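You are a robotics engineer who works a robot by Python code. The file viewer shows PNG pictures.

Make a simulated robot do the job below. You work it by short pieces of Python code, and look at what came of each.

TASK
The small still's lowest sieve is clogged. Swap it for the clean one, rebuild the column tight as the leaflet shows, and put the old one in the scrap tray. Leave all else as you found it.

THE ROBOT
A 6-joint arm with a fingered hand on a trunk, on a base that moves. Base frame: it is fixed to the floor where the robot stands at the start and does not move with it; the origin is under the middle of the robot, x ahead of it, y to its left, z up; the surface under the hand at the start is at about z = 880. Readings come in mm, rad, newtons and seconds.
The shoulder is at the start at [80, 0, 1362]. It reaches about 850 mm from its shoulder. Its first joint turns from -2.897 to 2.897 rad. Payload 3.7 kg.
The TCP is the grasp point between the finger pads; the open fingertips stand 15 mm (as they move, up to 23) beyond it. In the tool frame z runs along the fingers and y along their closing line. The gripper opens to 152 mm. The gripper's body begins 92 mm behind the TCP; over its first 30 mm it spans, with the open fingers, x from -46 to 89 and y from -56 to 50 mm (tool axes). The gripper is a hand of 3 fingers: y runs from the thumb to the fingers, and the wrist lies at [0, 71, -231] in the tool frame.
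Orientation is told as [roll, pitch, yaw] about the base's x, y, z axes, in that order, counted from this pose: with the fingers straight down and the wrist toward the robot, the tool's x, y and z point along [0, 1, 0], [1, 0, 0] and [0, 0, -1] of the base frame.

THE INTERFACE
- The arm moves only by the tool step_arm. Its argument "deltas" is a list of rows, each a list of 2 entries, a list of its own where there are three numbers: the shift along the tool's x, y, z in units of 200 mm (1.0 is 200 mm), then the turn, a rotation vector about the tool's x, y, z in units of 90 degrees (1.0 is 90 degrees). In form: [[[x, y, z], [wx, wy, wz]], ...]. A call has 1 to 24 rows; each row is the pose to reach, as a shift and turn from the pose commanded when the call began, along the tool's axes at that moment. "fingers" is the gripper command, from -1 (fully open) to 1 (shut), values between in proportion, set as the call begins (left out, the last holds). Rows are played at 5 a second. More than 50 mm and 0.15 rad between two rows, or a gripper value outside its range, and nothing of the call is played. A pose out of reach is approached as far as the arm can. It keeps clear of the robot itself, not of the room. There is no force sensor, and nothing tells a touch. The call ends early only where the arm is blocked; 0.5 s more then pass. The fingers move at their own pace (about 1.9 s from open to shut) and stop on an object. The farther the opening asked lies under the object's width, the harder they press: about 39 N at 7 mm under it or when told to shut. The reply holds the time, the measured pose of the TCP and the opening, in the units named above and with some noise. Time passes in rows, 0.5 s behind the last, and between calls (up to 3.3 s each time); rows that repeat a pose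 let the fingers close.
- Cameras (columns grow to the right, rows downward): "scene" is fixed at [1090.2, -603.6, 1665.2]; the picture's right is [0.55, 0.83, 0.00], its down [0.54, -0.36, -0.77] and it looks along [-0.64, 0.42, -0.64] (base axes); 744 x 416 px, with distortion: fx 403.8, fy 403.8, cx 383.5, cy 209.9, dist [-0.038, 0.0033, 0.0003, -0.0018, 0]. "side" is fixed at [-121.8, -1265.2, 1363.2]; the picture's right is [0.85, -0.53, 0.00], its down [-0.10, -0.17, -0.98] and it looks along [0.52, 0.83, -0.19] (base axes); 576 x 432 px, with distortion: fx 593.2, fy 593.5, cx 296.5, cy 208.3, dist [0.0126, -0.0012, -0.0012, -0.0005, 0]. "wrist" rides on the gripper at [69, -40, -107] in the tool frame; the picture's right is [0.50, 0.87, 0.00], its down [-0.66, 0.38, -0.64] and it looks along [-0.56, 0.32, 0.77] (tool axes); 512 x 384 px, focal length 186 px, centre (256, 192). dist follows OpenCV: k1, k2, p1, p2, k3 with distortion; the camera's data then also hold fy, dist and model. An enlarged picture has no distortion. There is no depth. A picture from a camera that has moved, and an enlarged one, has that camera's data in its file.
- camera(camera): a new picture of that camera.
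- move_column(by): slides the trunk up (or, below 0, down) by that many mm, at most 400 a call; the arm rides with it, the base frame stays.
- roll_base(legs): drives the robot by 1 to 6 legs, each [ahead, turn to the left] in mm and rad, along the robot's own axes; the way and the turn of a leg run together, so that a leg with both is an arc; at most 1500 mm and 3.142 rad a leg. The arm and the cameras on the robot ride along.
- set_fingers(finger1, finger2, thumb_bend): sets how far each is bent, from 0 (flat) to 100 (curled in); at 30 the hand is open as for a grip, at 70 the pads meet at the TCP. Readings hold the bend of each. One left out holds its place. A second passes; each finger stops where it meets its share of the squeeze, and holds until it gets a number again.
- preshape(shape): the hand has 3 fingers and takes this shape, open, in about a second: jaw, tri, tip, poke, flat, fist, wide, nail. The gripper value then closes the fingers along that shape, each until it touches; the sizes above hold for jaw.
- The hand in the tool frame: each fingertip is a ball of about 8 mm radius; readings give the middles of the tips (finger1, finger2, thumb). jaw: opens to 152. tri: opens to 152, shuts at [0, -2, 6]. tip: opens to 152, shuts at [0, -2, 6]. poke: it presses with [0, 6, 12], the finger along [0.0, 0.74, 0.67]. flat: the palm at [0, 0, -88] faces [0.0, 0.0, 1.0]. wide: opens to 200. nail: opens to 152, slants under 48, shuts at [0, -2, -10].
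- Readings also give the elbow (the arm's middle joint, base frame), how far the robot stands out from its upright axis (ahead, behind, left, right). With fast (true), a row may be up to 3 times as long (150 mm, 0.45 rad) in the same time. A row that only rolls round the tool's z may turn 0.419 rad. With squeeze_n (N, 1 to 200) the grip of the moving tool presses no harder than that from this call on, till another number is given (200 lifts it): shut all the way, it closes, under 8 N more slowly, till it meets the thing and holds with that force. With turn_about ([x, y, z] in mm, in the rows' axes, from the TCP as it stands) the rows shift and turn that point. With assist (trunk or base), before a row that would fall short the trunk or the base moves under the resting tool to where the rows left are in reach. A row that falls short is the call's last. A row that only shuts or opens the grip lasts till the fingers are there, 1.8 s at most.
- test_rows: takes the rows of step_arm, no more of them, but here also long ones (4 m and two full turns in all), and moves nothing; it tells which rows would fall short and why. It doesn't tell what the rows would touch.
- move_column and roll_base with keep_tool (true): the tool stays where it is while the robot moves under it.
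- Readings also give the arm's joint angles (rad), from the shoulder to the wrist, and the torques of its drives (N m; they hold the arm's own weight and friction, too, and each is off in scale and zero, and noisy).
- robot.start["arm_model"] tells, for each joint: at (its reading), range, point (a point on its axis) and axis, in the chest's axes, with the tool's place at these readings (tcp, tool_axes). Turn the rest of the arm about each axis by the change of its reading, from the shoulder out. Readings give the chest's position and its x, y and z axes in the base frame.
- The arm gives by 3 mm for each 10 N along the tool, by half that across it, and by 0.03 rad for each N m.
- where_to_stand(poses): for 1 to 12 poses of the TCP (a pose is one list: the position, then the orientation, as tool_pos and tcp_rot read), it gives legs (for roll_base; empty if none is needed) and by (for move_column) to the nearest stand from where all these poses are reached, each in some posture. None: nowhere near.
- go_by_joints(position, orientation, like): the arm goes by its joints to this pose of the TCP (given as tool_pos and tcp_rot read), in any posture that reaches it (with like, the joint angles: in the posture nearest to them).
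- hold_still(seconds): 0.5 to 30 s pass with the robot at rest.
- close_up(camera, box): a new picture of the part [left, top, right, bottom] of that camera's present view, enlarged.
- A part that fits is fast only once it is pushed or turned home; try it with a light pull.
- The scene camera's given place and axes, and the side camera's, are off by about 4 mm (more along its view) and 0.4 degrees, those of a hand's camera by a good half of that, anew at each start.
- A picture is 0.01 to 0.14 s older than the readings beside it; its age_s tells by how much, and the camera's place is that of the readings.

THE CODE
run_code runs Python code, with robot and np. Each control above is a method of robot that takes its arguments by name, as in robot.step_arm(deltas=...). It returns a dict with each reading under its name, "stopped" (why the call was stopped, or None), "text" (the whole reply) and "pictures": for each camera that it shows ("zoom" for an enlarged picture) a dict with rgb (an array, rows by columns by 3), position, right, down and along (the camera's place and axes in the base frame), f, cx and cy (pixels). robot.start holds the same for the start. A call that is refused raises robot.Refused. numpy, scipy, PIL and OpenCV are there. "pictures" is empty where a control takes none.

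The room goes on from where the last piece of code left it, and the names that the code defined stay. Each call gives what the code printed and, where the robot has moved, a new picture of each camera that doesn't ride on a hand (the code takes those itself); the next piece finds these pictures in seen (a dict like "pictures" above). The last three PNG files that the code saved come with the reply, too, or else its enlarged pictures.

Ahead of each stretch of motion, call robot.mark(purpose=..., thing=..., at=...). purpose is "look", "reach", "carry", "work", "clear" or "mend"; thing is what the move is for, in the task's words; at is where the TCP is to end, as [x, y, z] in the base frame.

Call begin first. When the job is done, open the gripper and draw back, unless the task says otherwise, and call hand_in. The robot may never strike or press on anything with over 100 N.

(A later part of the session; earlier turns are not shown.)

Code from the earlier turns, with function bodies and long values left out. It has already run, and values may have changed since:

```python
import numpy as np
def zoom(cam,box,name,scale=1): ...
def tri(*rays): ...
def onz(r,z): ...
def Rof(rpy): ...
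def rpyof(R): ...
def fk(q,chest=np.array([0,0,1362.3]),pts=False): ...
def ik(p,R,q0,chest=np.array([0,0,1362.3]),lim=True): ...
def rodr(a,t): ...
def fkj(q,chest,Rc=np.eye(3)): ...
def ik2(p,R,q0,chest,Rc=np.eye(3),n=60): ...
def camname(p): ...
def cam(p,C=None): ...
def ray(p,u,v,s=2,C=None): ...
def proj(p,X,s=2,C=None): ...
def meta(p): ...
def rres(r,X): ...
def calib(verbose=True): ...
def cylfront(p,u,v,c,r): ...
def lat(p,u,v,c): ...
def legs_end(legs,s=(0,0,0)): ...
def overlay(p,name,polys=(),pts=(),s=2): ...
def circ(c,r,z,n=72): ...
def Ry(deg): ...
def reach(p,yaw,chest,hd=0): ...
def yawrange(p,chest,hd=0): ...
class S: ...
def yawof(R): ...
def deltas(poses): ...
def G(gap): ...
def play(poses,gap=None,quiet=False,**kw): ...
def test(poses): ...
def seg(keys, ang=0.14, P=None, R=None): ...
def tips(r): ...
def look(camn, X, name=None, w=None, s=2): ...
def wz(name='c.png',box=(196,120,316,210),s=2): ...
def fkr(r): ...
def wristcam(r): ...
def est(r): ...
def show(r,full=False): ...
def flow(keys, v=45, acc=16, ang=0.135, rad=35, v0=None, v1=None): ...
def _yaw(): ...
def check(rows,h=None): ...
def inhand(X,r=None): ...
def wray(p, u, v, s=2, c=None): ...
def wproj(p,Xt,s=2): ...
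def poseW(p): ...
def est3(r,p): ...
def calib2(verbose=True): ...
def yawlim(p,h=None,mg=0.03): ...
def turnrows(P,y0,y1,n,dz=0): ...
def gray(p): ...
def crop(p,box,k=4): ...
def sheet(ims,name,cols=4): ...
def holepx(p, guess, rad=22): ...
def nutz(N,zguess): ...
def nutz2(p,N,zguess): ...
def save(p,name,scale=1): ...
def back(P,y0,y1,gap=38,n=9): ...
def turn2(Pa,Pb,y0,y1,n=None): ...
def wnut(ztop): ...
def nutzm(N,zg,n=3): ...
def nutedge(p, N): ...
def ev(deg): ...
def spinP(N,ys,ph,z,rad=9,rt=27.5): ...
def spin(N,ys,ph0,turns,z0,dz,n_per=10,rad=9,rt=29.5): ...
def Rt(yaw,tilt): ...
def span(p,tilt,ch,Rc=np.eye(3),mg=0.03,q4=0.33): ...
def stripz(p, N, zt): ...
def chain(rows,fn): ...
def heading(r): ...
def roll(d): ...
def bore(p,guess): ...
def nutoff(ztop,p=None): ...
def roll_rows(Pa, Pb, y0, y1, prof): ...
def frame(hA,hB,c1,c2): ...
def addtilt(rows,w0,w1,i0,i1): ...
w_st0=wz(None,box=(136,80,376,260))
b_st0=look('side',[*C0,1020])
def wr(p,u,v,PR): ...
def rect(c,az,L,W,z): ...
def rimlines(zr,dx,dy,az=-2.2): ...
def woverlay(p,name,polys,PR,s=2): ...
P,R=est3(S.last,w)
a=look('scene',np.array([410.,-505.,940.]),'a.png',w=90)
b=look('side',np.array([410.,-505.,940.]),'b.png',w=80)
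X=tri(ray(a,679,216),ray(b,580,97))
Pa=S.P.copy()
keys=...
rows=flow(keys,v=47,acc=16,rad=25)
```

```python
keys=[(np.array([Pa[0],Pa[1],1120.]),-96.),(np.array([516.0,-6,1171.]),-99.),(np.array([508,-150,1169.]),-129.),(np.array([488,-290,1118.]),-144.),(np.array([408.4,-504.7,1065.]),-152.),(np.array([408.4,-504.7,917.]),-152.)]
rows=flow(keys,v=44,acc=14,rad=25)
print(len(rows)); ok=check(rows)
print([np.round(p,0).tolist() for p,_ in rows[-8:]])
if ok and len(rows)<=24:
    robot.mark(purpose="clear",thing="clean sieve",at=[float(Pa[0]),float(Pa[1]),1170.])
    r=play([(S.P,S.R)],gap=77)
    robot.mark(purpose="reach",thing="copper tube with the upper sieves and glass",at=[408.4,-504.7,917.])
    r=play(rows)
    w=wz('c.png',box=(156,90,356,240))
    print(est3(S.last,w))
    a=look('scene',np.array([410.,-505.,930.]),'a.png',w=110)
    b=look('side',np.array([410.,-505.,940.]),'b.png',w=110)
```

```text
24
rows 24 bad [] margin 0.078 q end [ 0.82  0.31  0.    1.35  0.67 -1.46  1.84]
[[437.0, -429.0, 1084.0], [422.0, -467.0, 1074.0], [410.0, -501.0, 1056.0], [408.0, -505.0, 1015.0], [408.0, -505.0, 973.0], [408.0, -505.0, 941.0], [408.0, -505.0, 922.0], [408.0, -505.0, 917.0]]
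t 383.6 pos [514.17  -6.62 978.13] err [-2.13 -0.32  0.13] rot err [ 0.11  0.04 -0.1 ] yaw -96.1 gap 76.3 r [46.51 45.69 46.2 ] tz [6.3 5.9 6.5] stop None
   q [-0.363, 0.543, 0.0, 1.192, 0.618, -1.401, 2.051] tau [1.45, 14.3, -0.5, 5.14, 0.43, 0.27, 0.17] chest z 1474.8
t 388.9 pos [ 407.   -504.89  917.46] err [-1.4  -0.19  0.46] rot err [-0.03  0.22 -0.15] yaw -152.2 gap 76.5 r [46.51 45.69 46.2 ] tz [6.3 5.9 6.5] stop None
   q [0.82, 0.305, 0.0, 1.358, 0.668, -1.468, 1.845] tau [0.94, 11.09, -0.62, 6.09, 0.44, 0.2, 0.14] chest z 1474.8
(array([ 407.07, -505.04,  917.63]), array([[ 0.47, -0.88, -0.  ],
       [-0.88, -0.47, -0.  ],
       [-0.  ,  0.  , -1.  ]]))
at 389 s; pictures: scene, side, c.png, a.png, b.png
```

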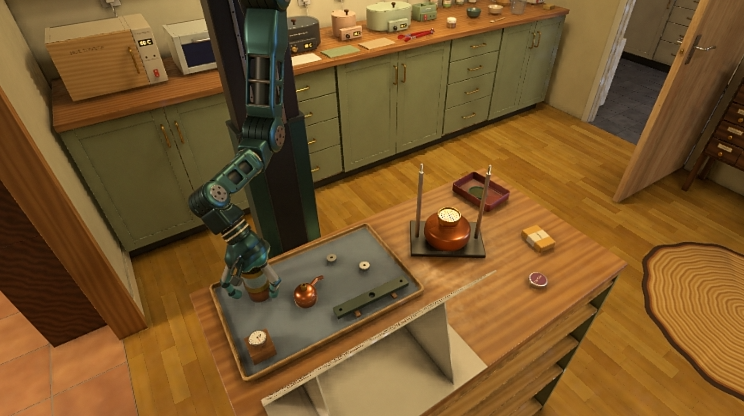

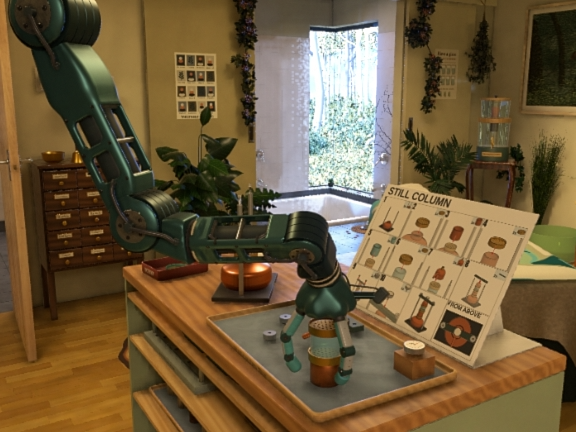

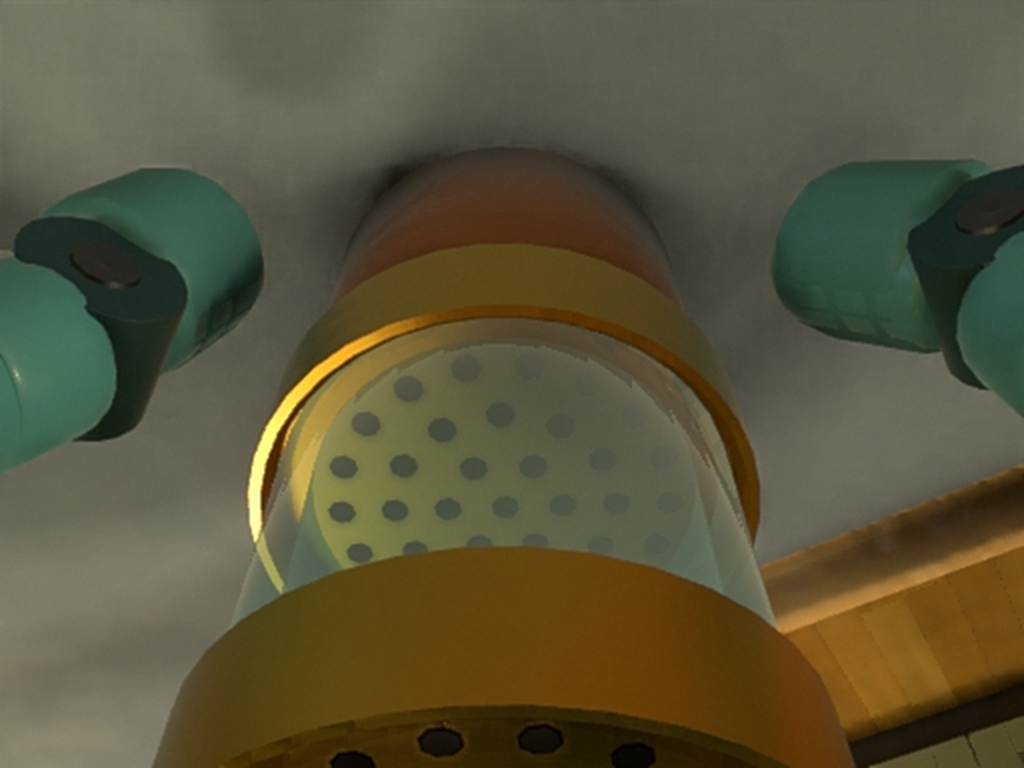

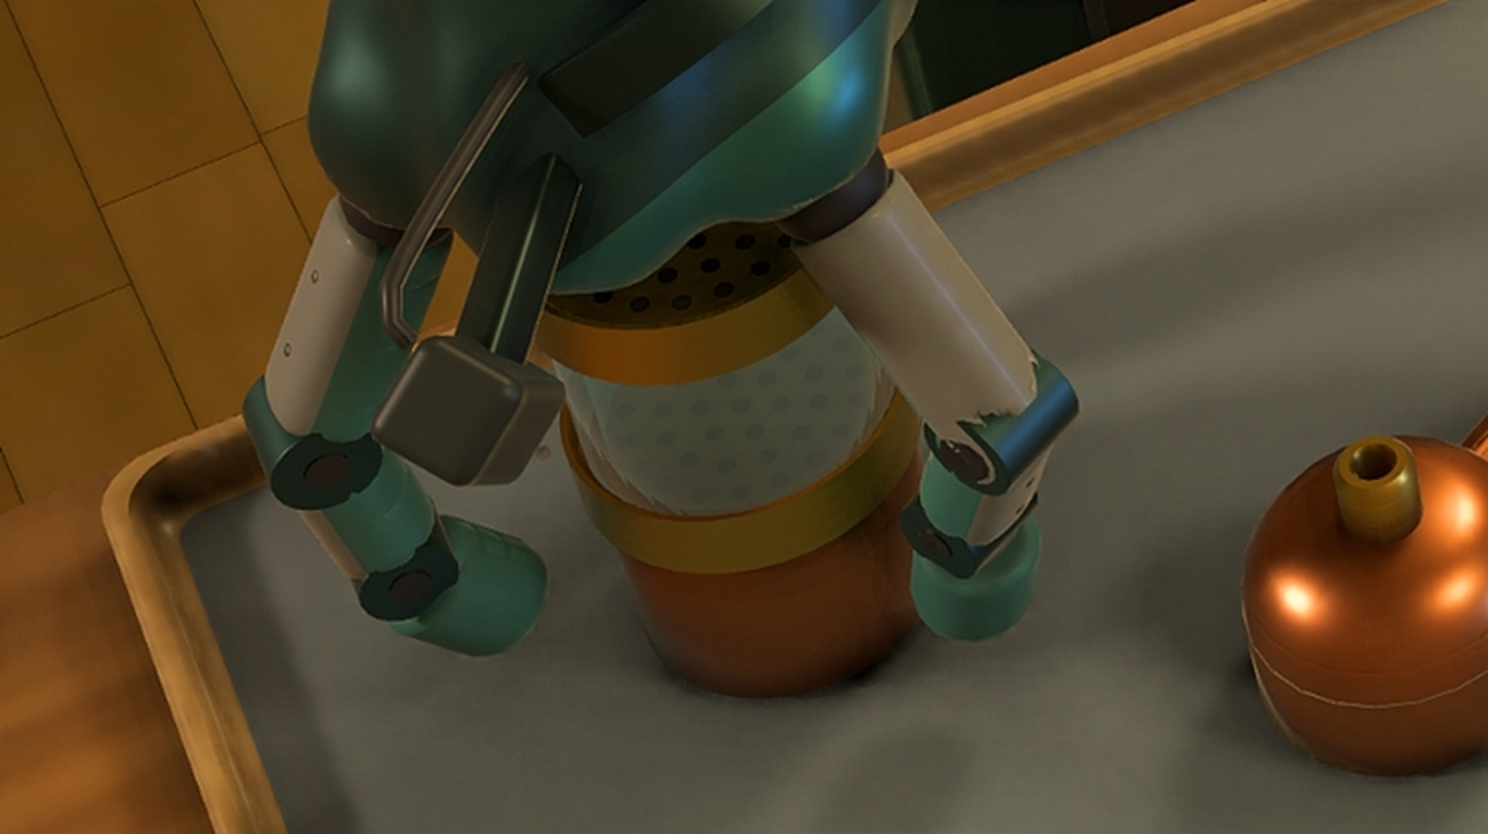

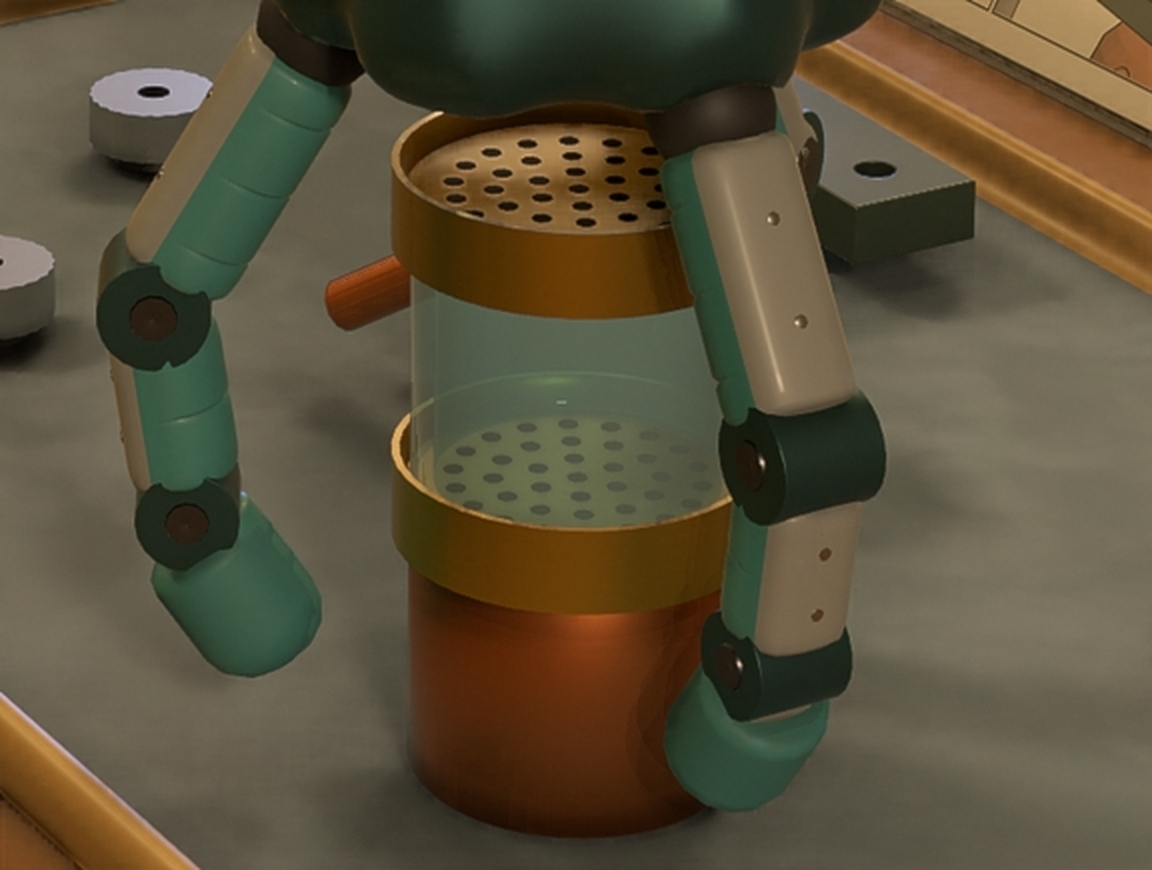

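```python
P,R=est3(S.last,w); o=onz(wray(w,506,507),P[2]-933.5); print(o,R@np.r_[o[:2],0])
d=np.array([2.3,-0.2,0.3])
r=play([(S.P+d,S.R)],gap=62,squeeze_n=22)
r=play([(S.P,S.R)],gap=0,squeeze_n=22)
w=wz('c.png',box=(156,90,356,240))
print(est3(S.last,w))
a=look('scene',np.array([410.,-505.,930.]),'a.png',w=110)
b=look('side',np.array([410.,-505.,940.]),'b.png',w=110)
```

```text
[  1.91  -2.1  -15.87] [ 2.75 -0.7  -0.01]
t 389.6 pos [ 409.75 -506.56  919.54] err [-0.95 -1.66  2.24] rot err [-0.04  0.23 -0.15] yaw -152.1 gap 63.2 r [41.26 39.27 38.2 ] tz [6.1 6.1 5.2] stop None
   q [0.817, 0.312, 0.0, 1.351, 0.667, -1.466, 1.847] tau [0.65, 11.02, -0.67, 4.63, 0.32, 0.08, 0.09] chest z 1474.8
t 390.3 pos [ 409.81 -506.85  919.23] err [-0.89 -1.95  1.93] rot err [-0.06  0.21 -0.14] yaw -152.1 gap 54.9 r [33.84 35.13 35.9 ] tz [6.4 6.8 6.2] stop None
   q [0.817, 0.312, 0.0, 1.349, 0.667, -1.464, 1.845] tau [0.92, 11.13, -0.23, 5.25, 0.48, 0.07, 0.16] chest z 1474.8
(array([ 409.94, -507.06,  918.68]), array([[ 0.47, -0.88, -0.  ],
       [-0.88, -0.47, -0.  ],
       [-0.  ,  0.  , -1.  ]]))
at 390 s; pictures: scene, side, c.png, a.png, b.png
```

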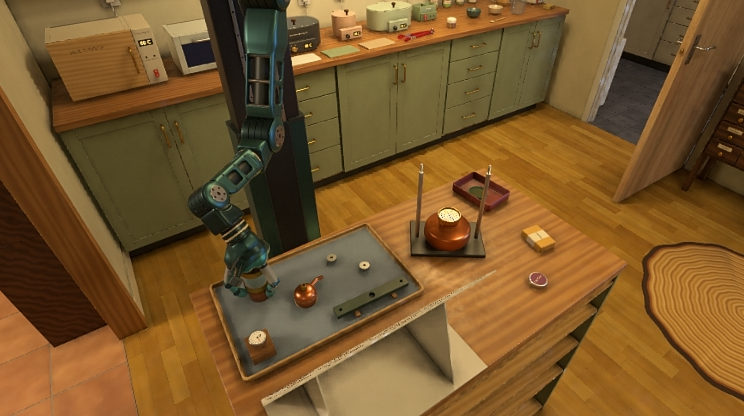

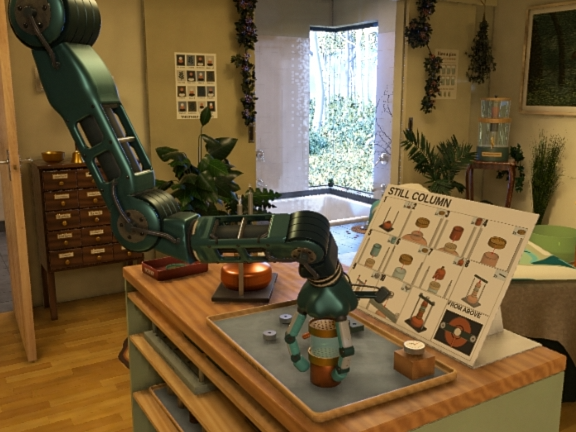

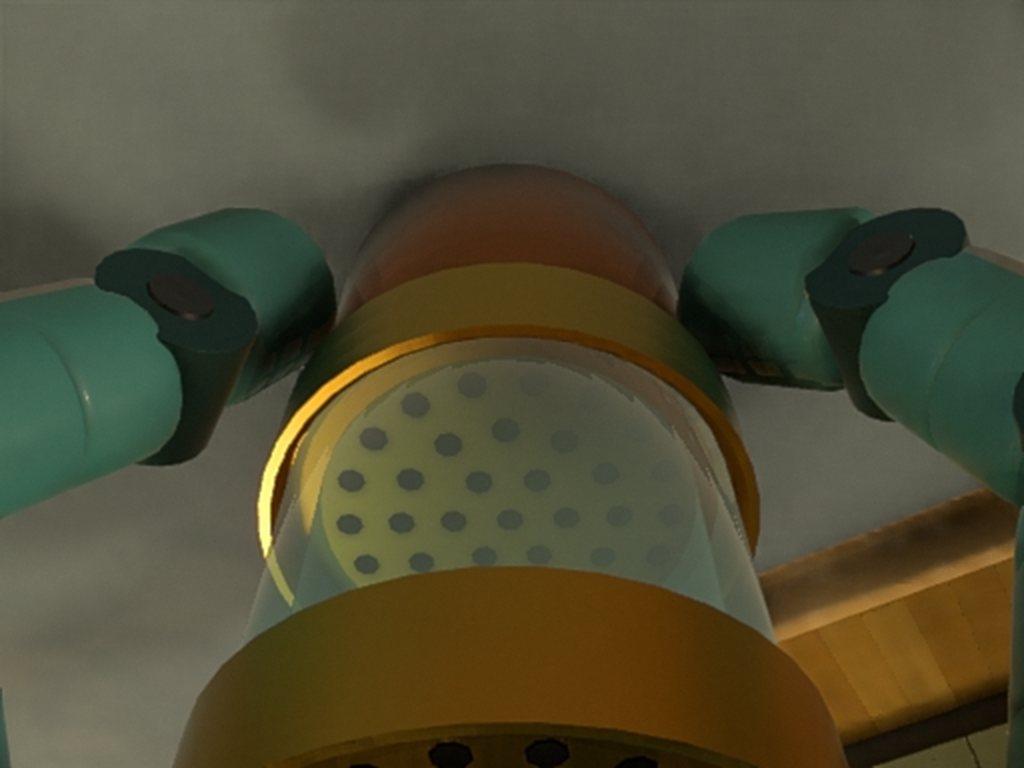

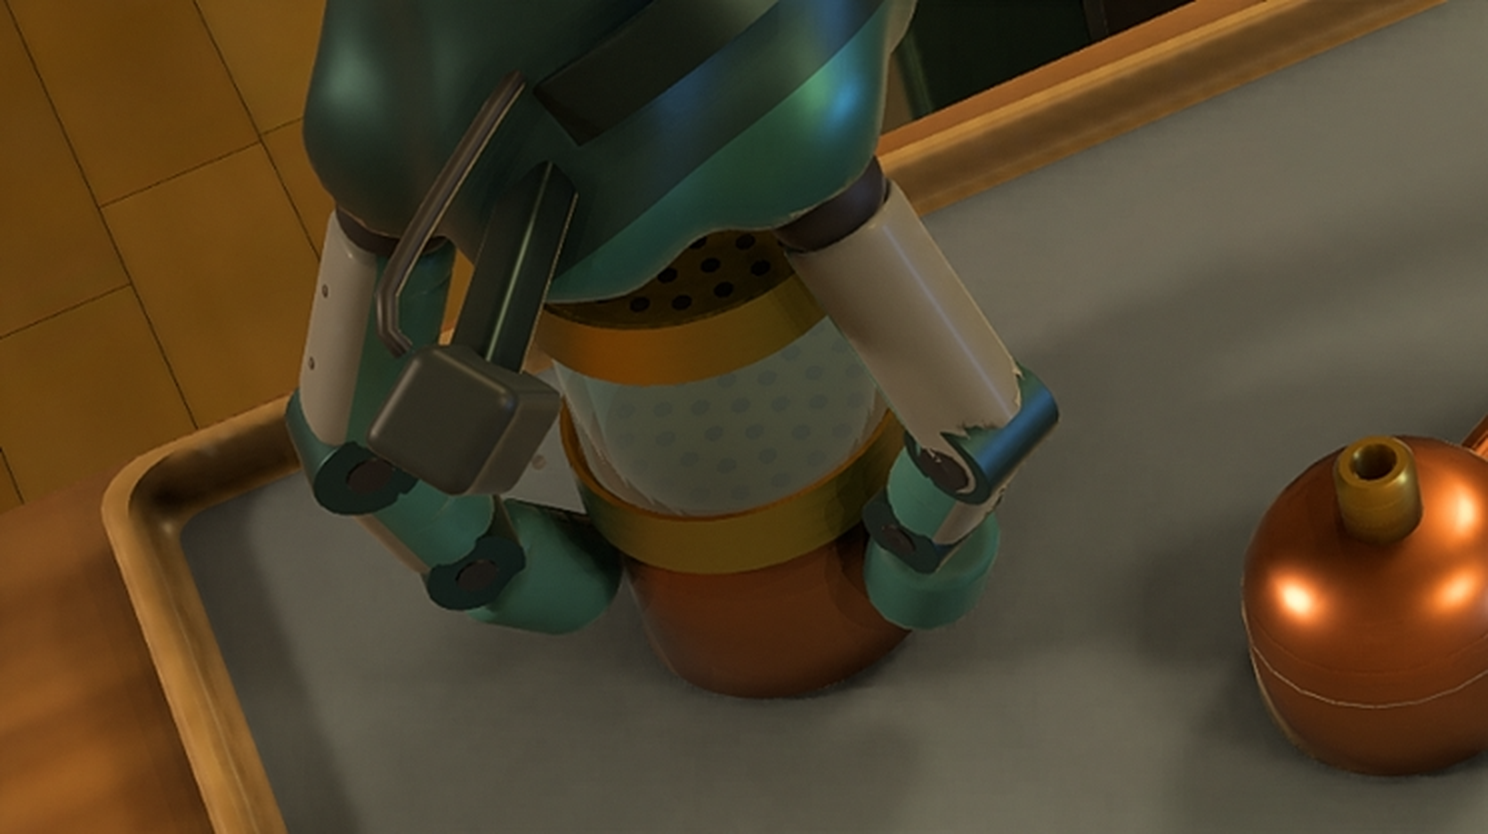

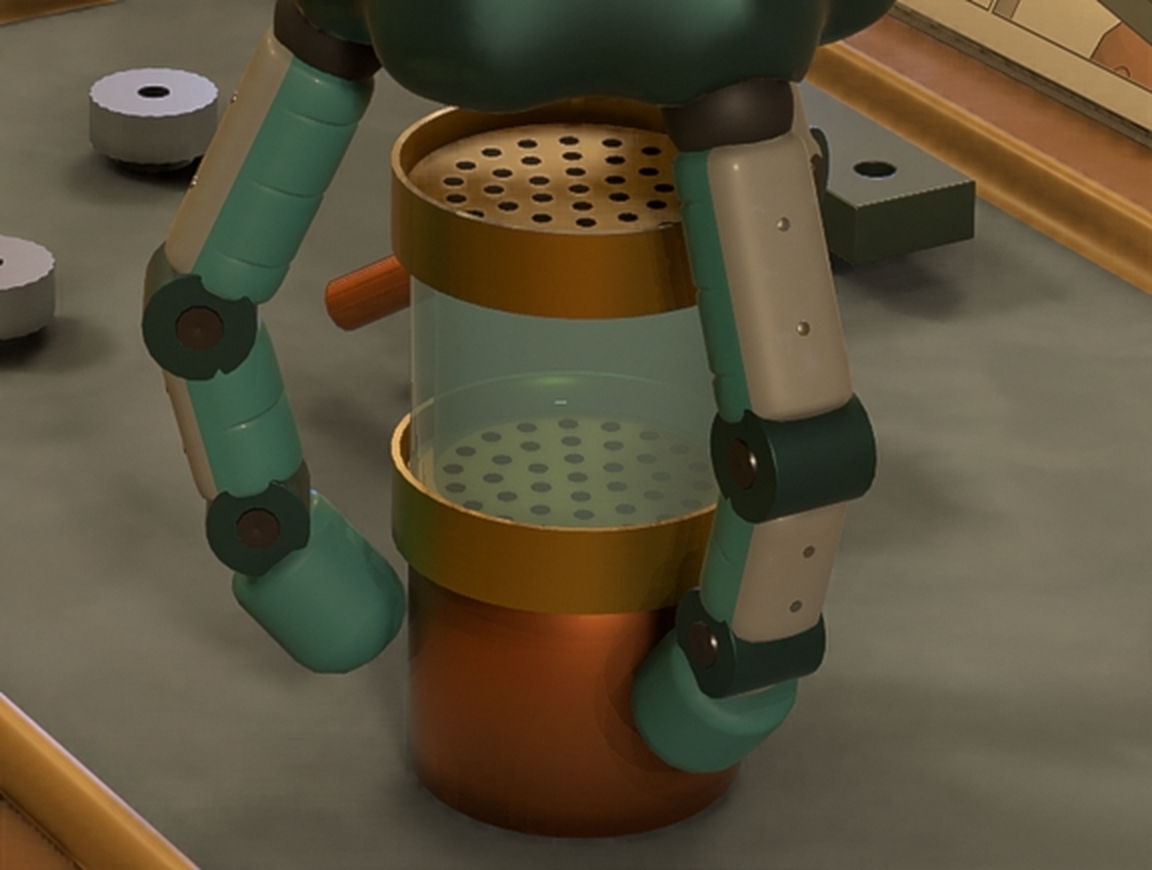

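```python
rr=robot.camera(camera='side')
print({k:rr[k] for k in rr if k not in ('text','pictures')})
print(rr['text'][:600])
w=wz('c.png',box=(156,90,356,240))
b=look('side',np.array([410.,-505.,930.]),'b.png',w=70)
```

```text
{'stopped': None, 'taken': ''}
taken
at 390 s; pictures: c.png, b.png
```

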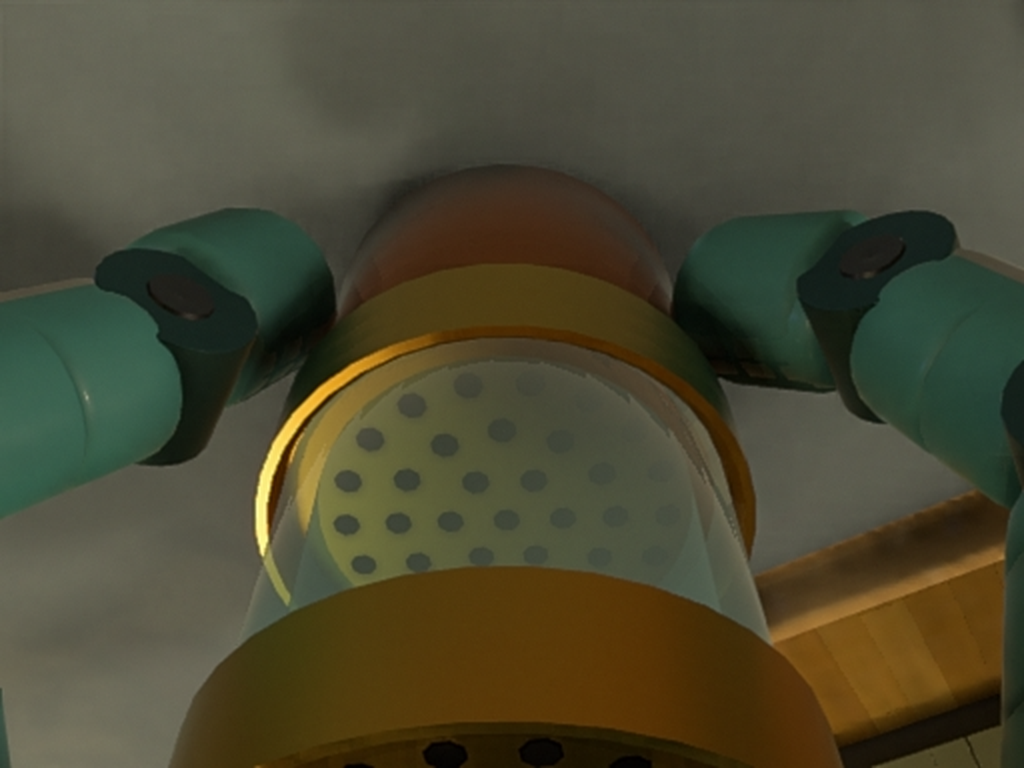

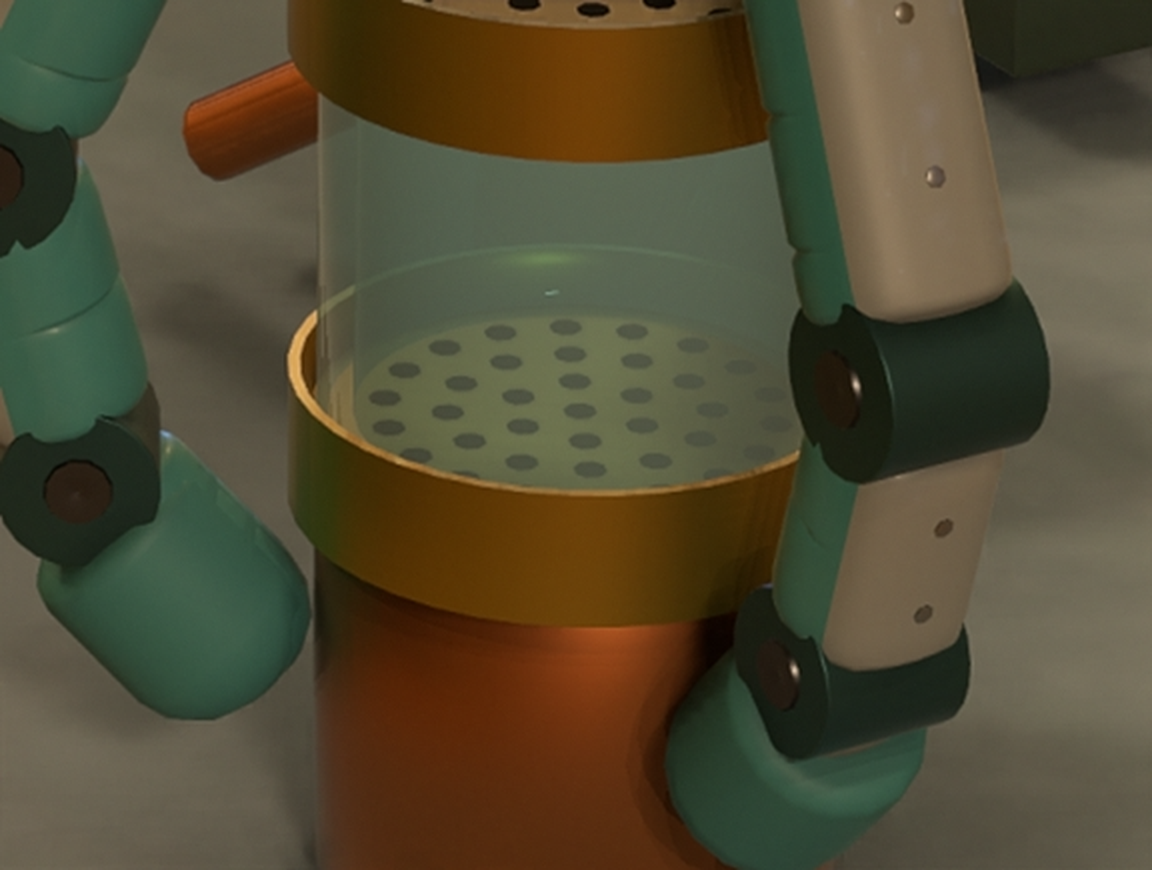

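```python
Pa=S.P.copy()
keys=[(Pa+[0,0,60],-152.),(np.array([450,-400,1080.]),-146.),(np.array([500,-230,1140.]),-137.),(np.array([510,-145,1180.]),-129.),(np.array([517.0,-6,1182.]),-100.),(np.array([517.0,-5.8,1135.]),-97.)]
rows=flow(keys,v=34,acc=9,rad=30,v1=20)
print(len(rows)); ok=check(rows)
for p,R_ in rows: print(np.round(p,1), round(float(np.degrees(np.arctan2(R_[1,1],R_[0,1]))),1))
save(b_st0,'b.png'); save(w_st0,'c.png')
```

```text
22
rows 22 bad [] margin 0.061 q end [-0.36  0.69  0.    1.54  0.62 -1.8   2.35]
[ 410.7 -504.9  922.7] -152.0
[ 410.7 -504.9  936.9] -152.0
[ 411.1 -503.8  960.1] -151.9
[ 415.7 -491.6  989.1] -151.2
[ 424.2 -468.9 1012.5] -149.9
[ 432.9 -445.7 1035.3] -148.6
[ 441.6 -422.4 1058.1] -147.3
[ 450.5 -396.9 1078.2] -145.9
[ 459.6 -367.4 1091.5] -144.3
[ 468.6 -336.7 1102.3] -142.6
[ 477.6 -306.1 1113.2] -141.0
[ 486.6 -275.4 1124. ] -139.4
[ 495.4 -244.8 1135. ] -137.7
[ 501.7 -214.1 1147.6] -135.5
[ 505.4 -183.8 1161.8] -132.6
[ 508.8 -152.8 1174.6] -129.3
[ 511.3 -119.8 1180.3] -123.7
[ 513.   -86.1 1180.8] -116.7
[ 514.7  -52.4 1181.3] -109.7
[ 516.3  -19.1 1178.5] -102.5
[ 517.    -5.9 1154.8] -98.3
[ 517.    -5.8 1135. ] -97.0
at 390 s; pictures: b.png, c.png
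```

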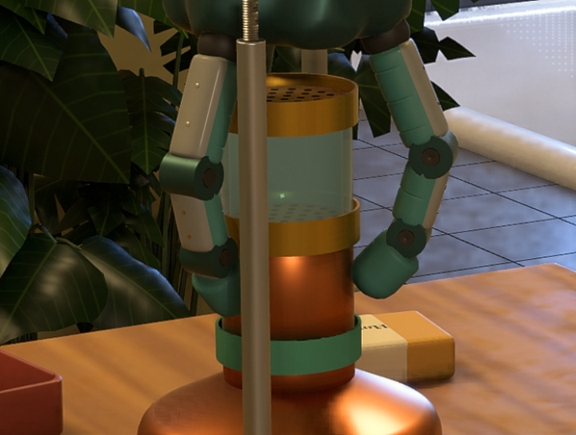

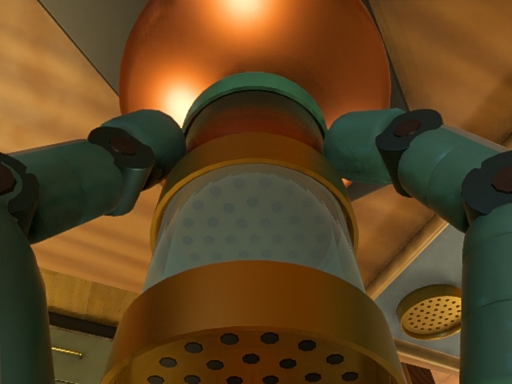

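```python
robot.mark(purpose="carry",thing="copper tube with the upper sieves and glass",at=[516.0,-6.0,1006.0])
keys=[(Pa+[0,0,60],-152.),(np.array([450,-400,1080.]),-146.),(np.array([500,-230,1140.]),-137.),(np.array([510,-145,1180.]),-129.),(np.array([517.5,-5.8,1182.]),-100.),(np.array([517.5,-5.8,1135.]),-97.)]
rows=flow(keys,v=34,acc=9,rad=30)
print(len(rows)); ok=check(rows)
if ok and len(rows)<=24:
    r=play(rows)
    w=wz('c.png',box=(156,90,356,240))
    print(est3(S.last,w))
    a=look('scene',np.array([516.,-6.,1130.]),'a.png',w=160)
    b=look('side',np.array([516.,-6.,1130.]),'b.png',w=130)
```

```text
24
rows 24 bad [] margin 0.061 q end [-0.36  0.69  0.    1.54  0.62 -1.8   2.35]
t 396.5 pos [ 515.52   -5.01 1136.25] err [-1.98  0.79  1.25] rot err [ 0.07 -0.17  0.24] yaw -96.8 gap 51.8 r [31.63 31.05 33.71] tz [5.2 4.8 4.4] stop None
   q [-0.365, 0.682, 0.0, 1.559, 0.621, -1.806, 2.351] tau [0.95, 16.77, -0.87, 5.84, 0.43, 0.6, 0.07] chest z 1474.0
(array([ 515.68,   -5.46, 1136.5 ]), array([[ 0.99, -0.12,  0.  ],
       [-0.12, -0.99,  0.  ],
       [ 0.  , -0.  , -1.  ]]))
at 397 s; pictures: scene, side, c.png, a.png, b.png
```

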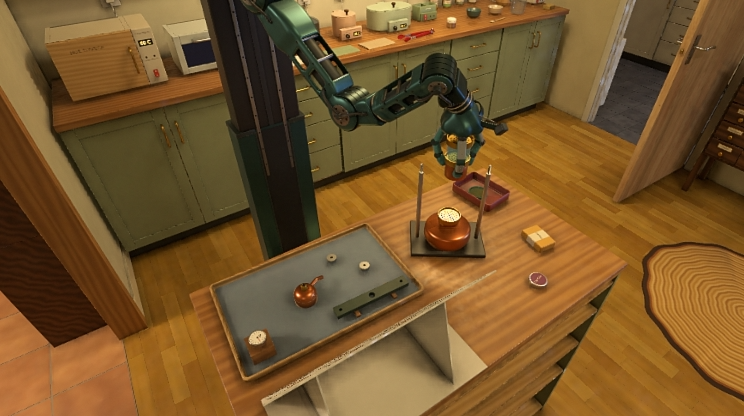

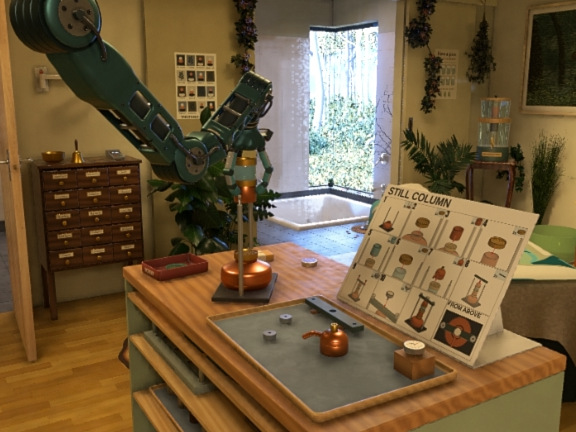

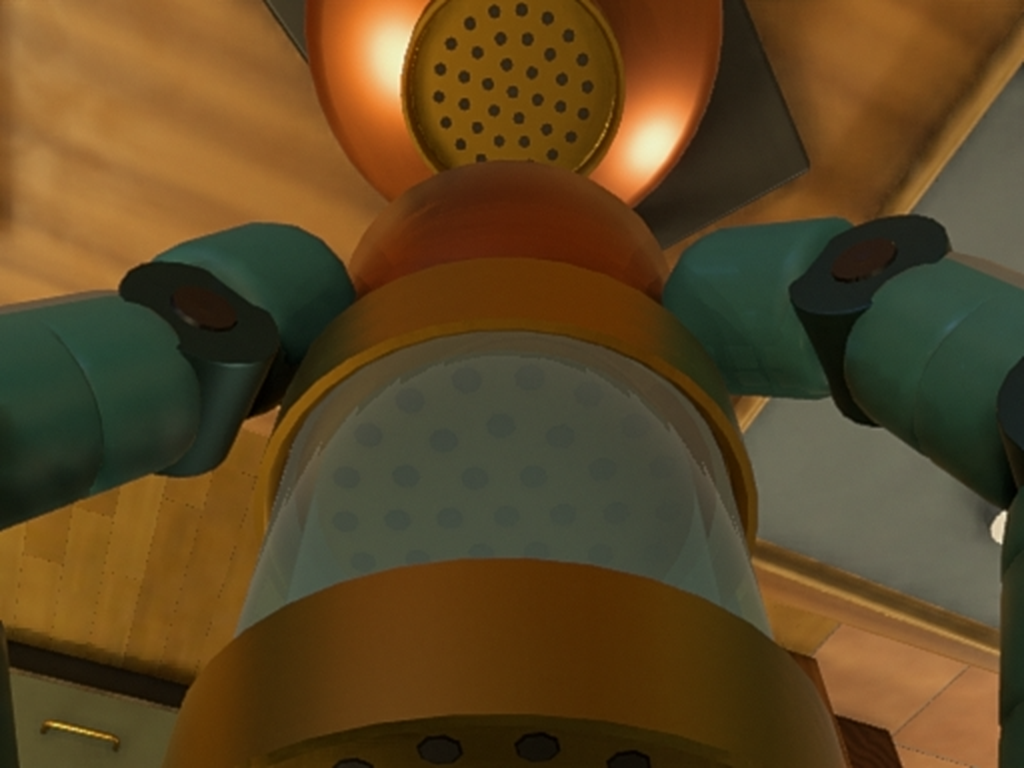

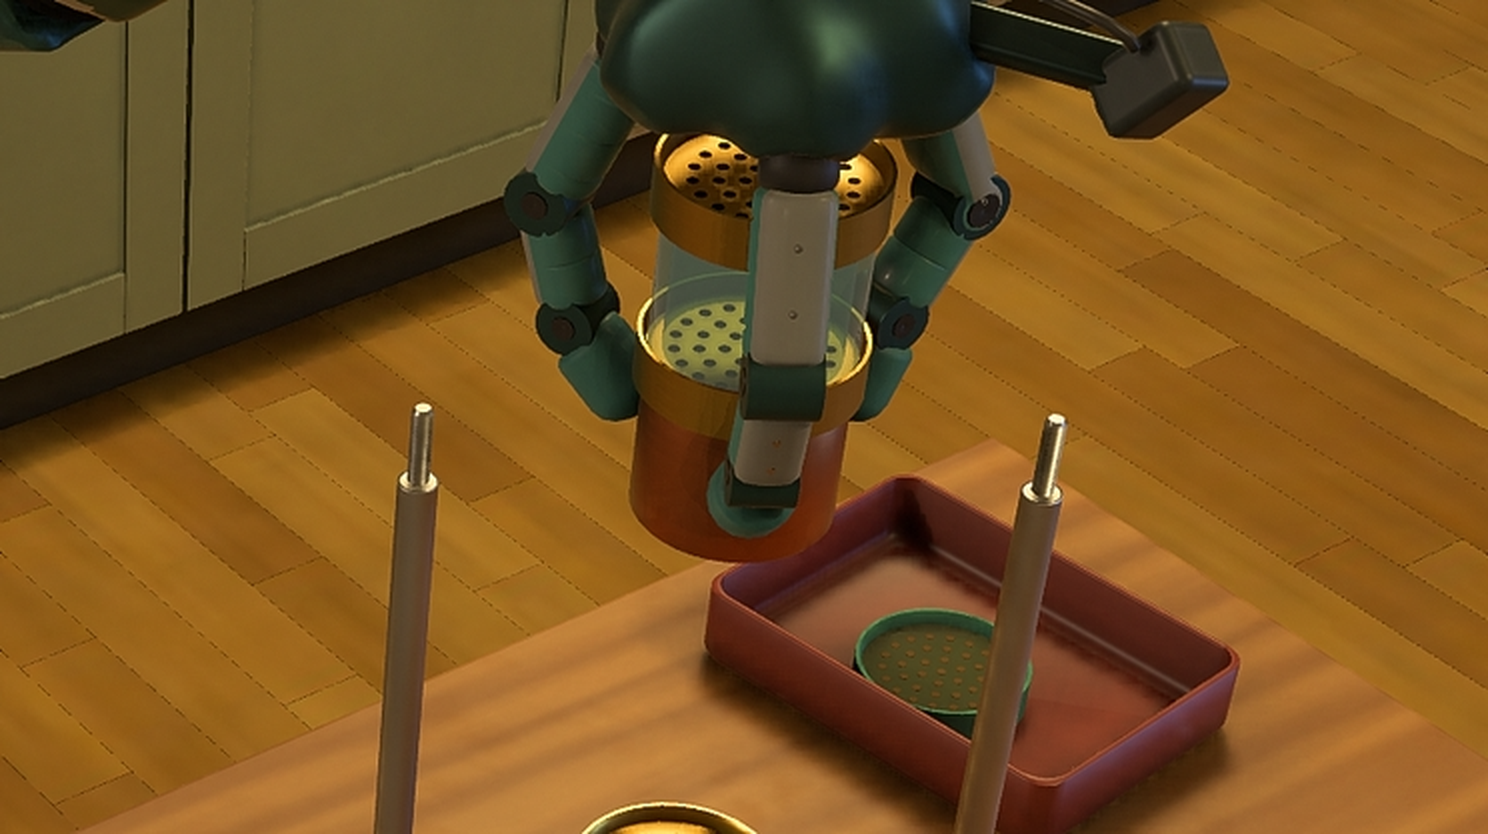

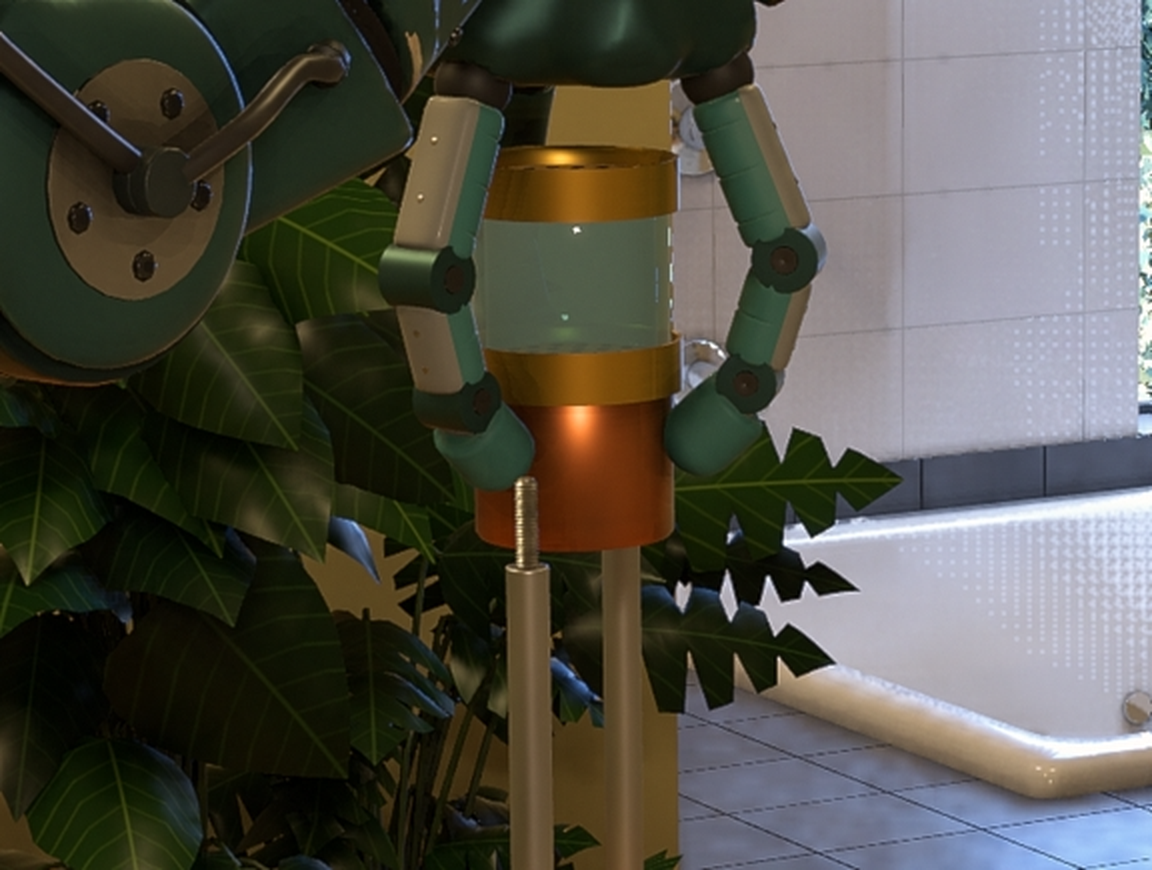

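```python
keys=[(np.array([517.8,-5.8,1013.5]),-97.)]
rows=flow(keys,v=28,acc=9)
print(len(rows)); ok=check(rows)
r=play(rows)
w=wz('c.png',box=(196,105,316,195))
P,R=est3(S.last,w); print(P)
a=look('scene',np.array([516.,-6.,982.]),'a.png',w=62)
b=look('side',np.array([516.,-6.,982.]),'b.png',w=50)
```

```text
8
rows 8 bad [] margin 0.215 q end [-0.36  0.56  0.    1.3   0.6  -1.5   2.13]
t 398.6 pos [ 515.44   -4.38 1013.49] err [-2.36  1.42 -0.01] rot err [-0.05 -0.02  0.15] yaw -96.8 gap 51.5 r [31.63 31.05 33.71] tz [5.2 4.8 4.4] stop None
   q [-0.365, 0.555, 0.0, 1.307, 0.602, -1.497, 2.136] tau [0.66, 15.8, -0.3, 7.07, 0.54, 0.32, 0.09] chest z 1474.0
[ 515.84   -4.66 1013.49]
at 399 s; pictures: scene, side, c.png, a.png, b.png
```

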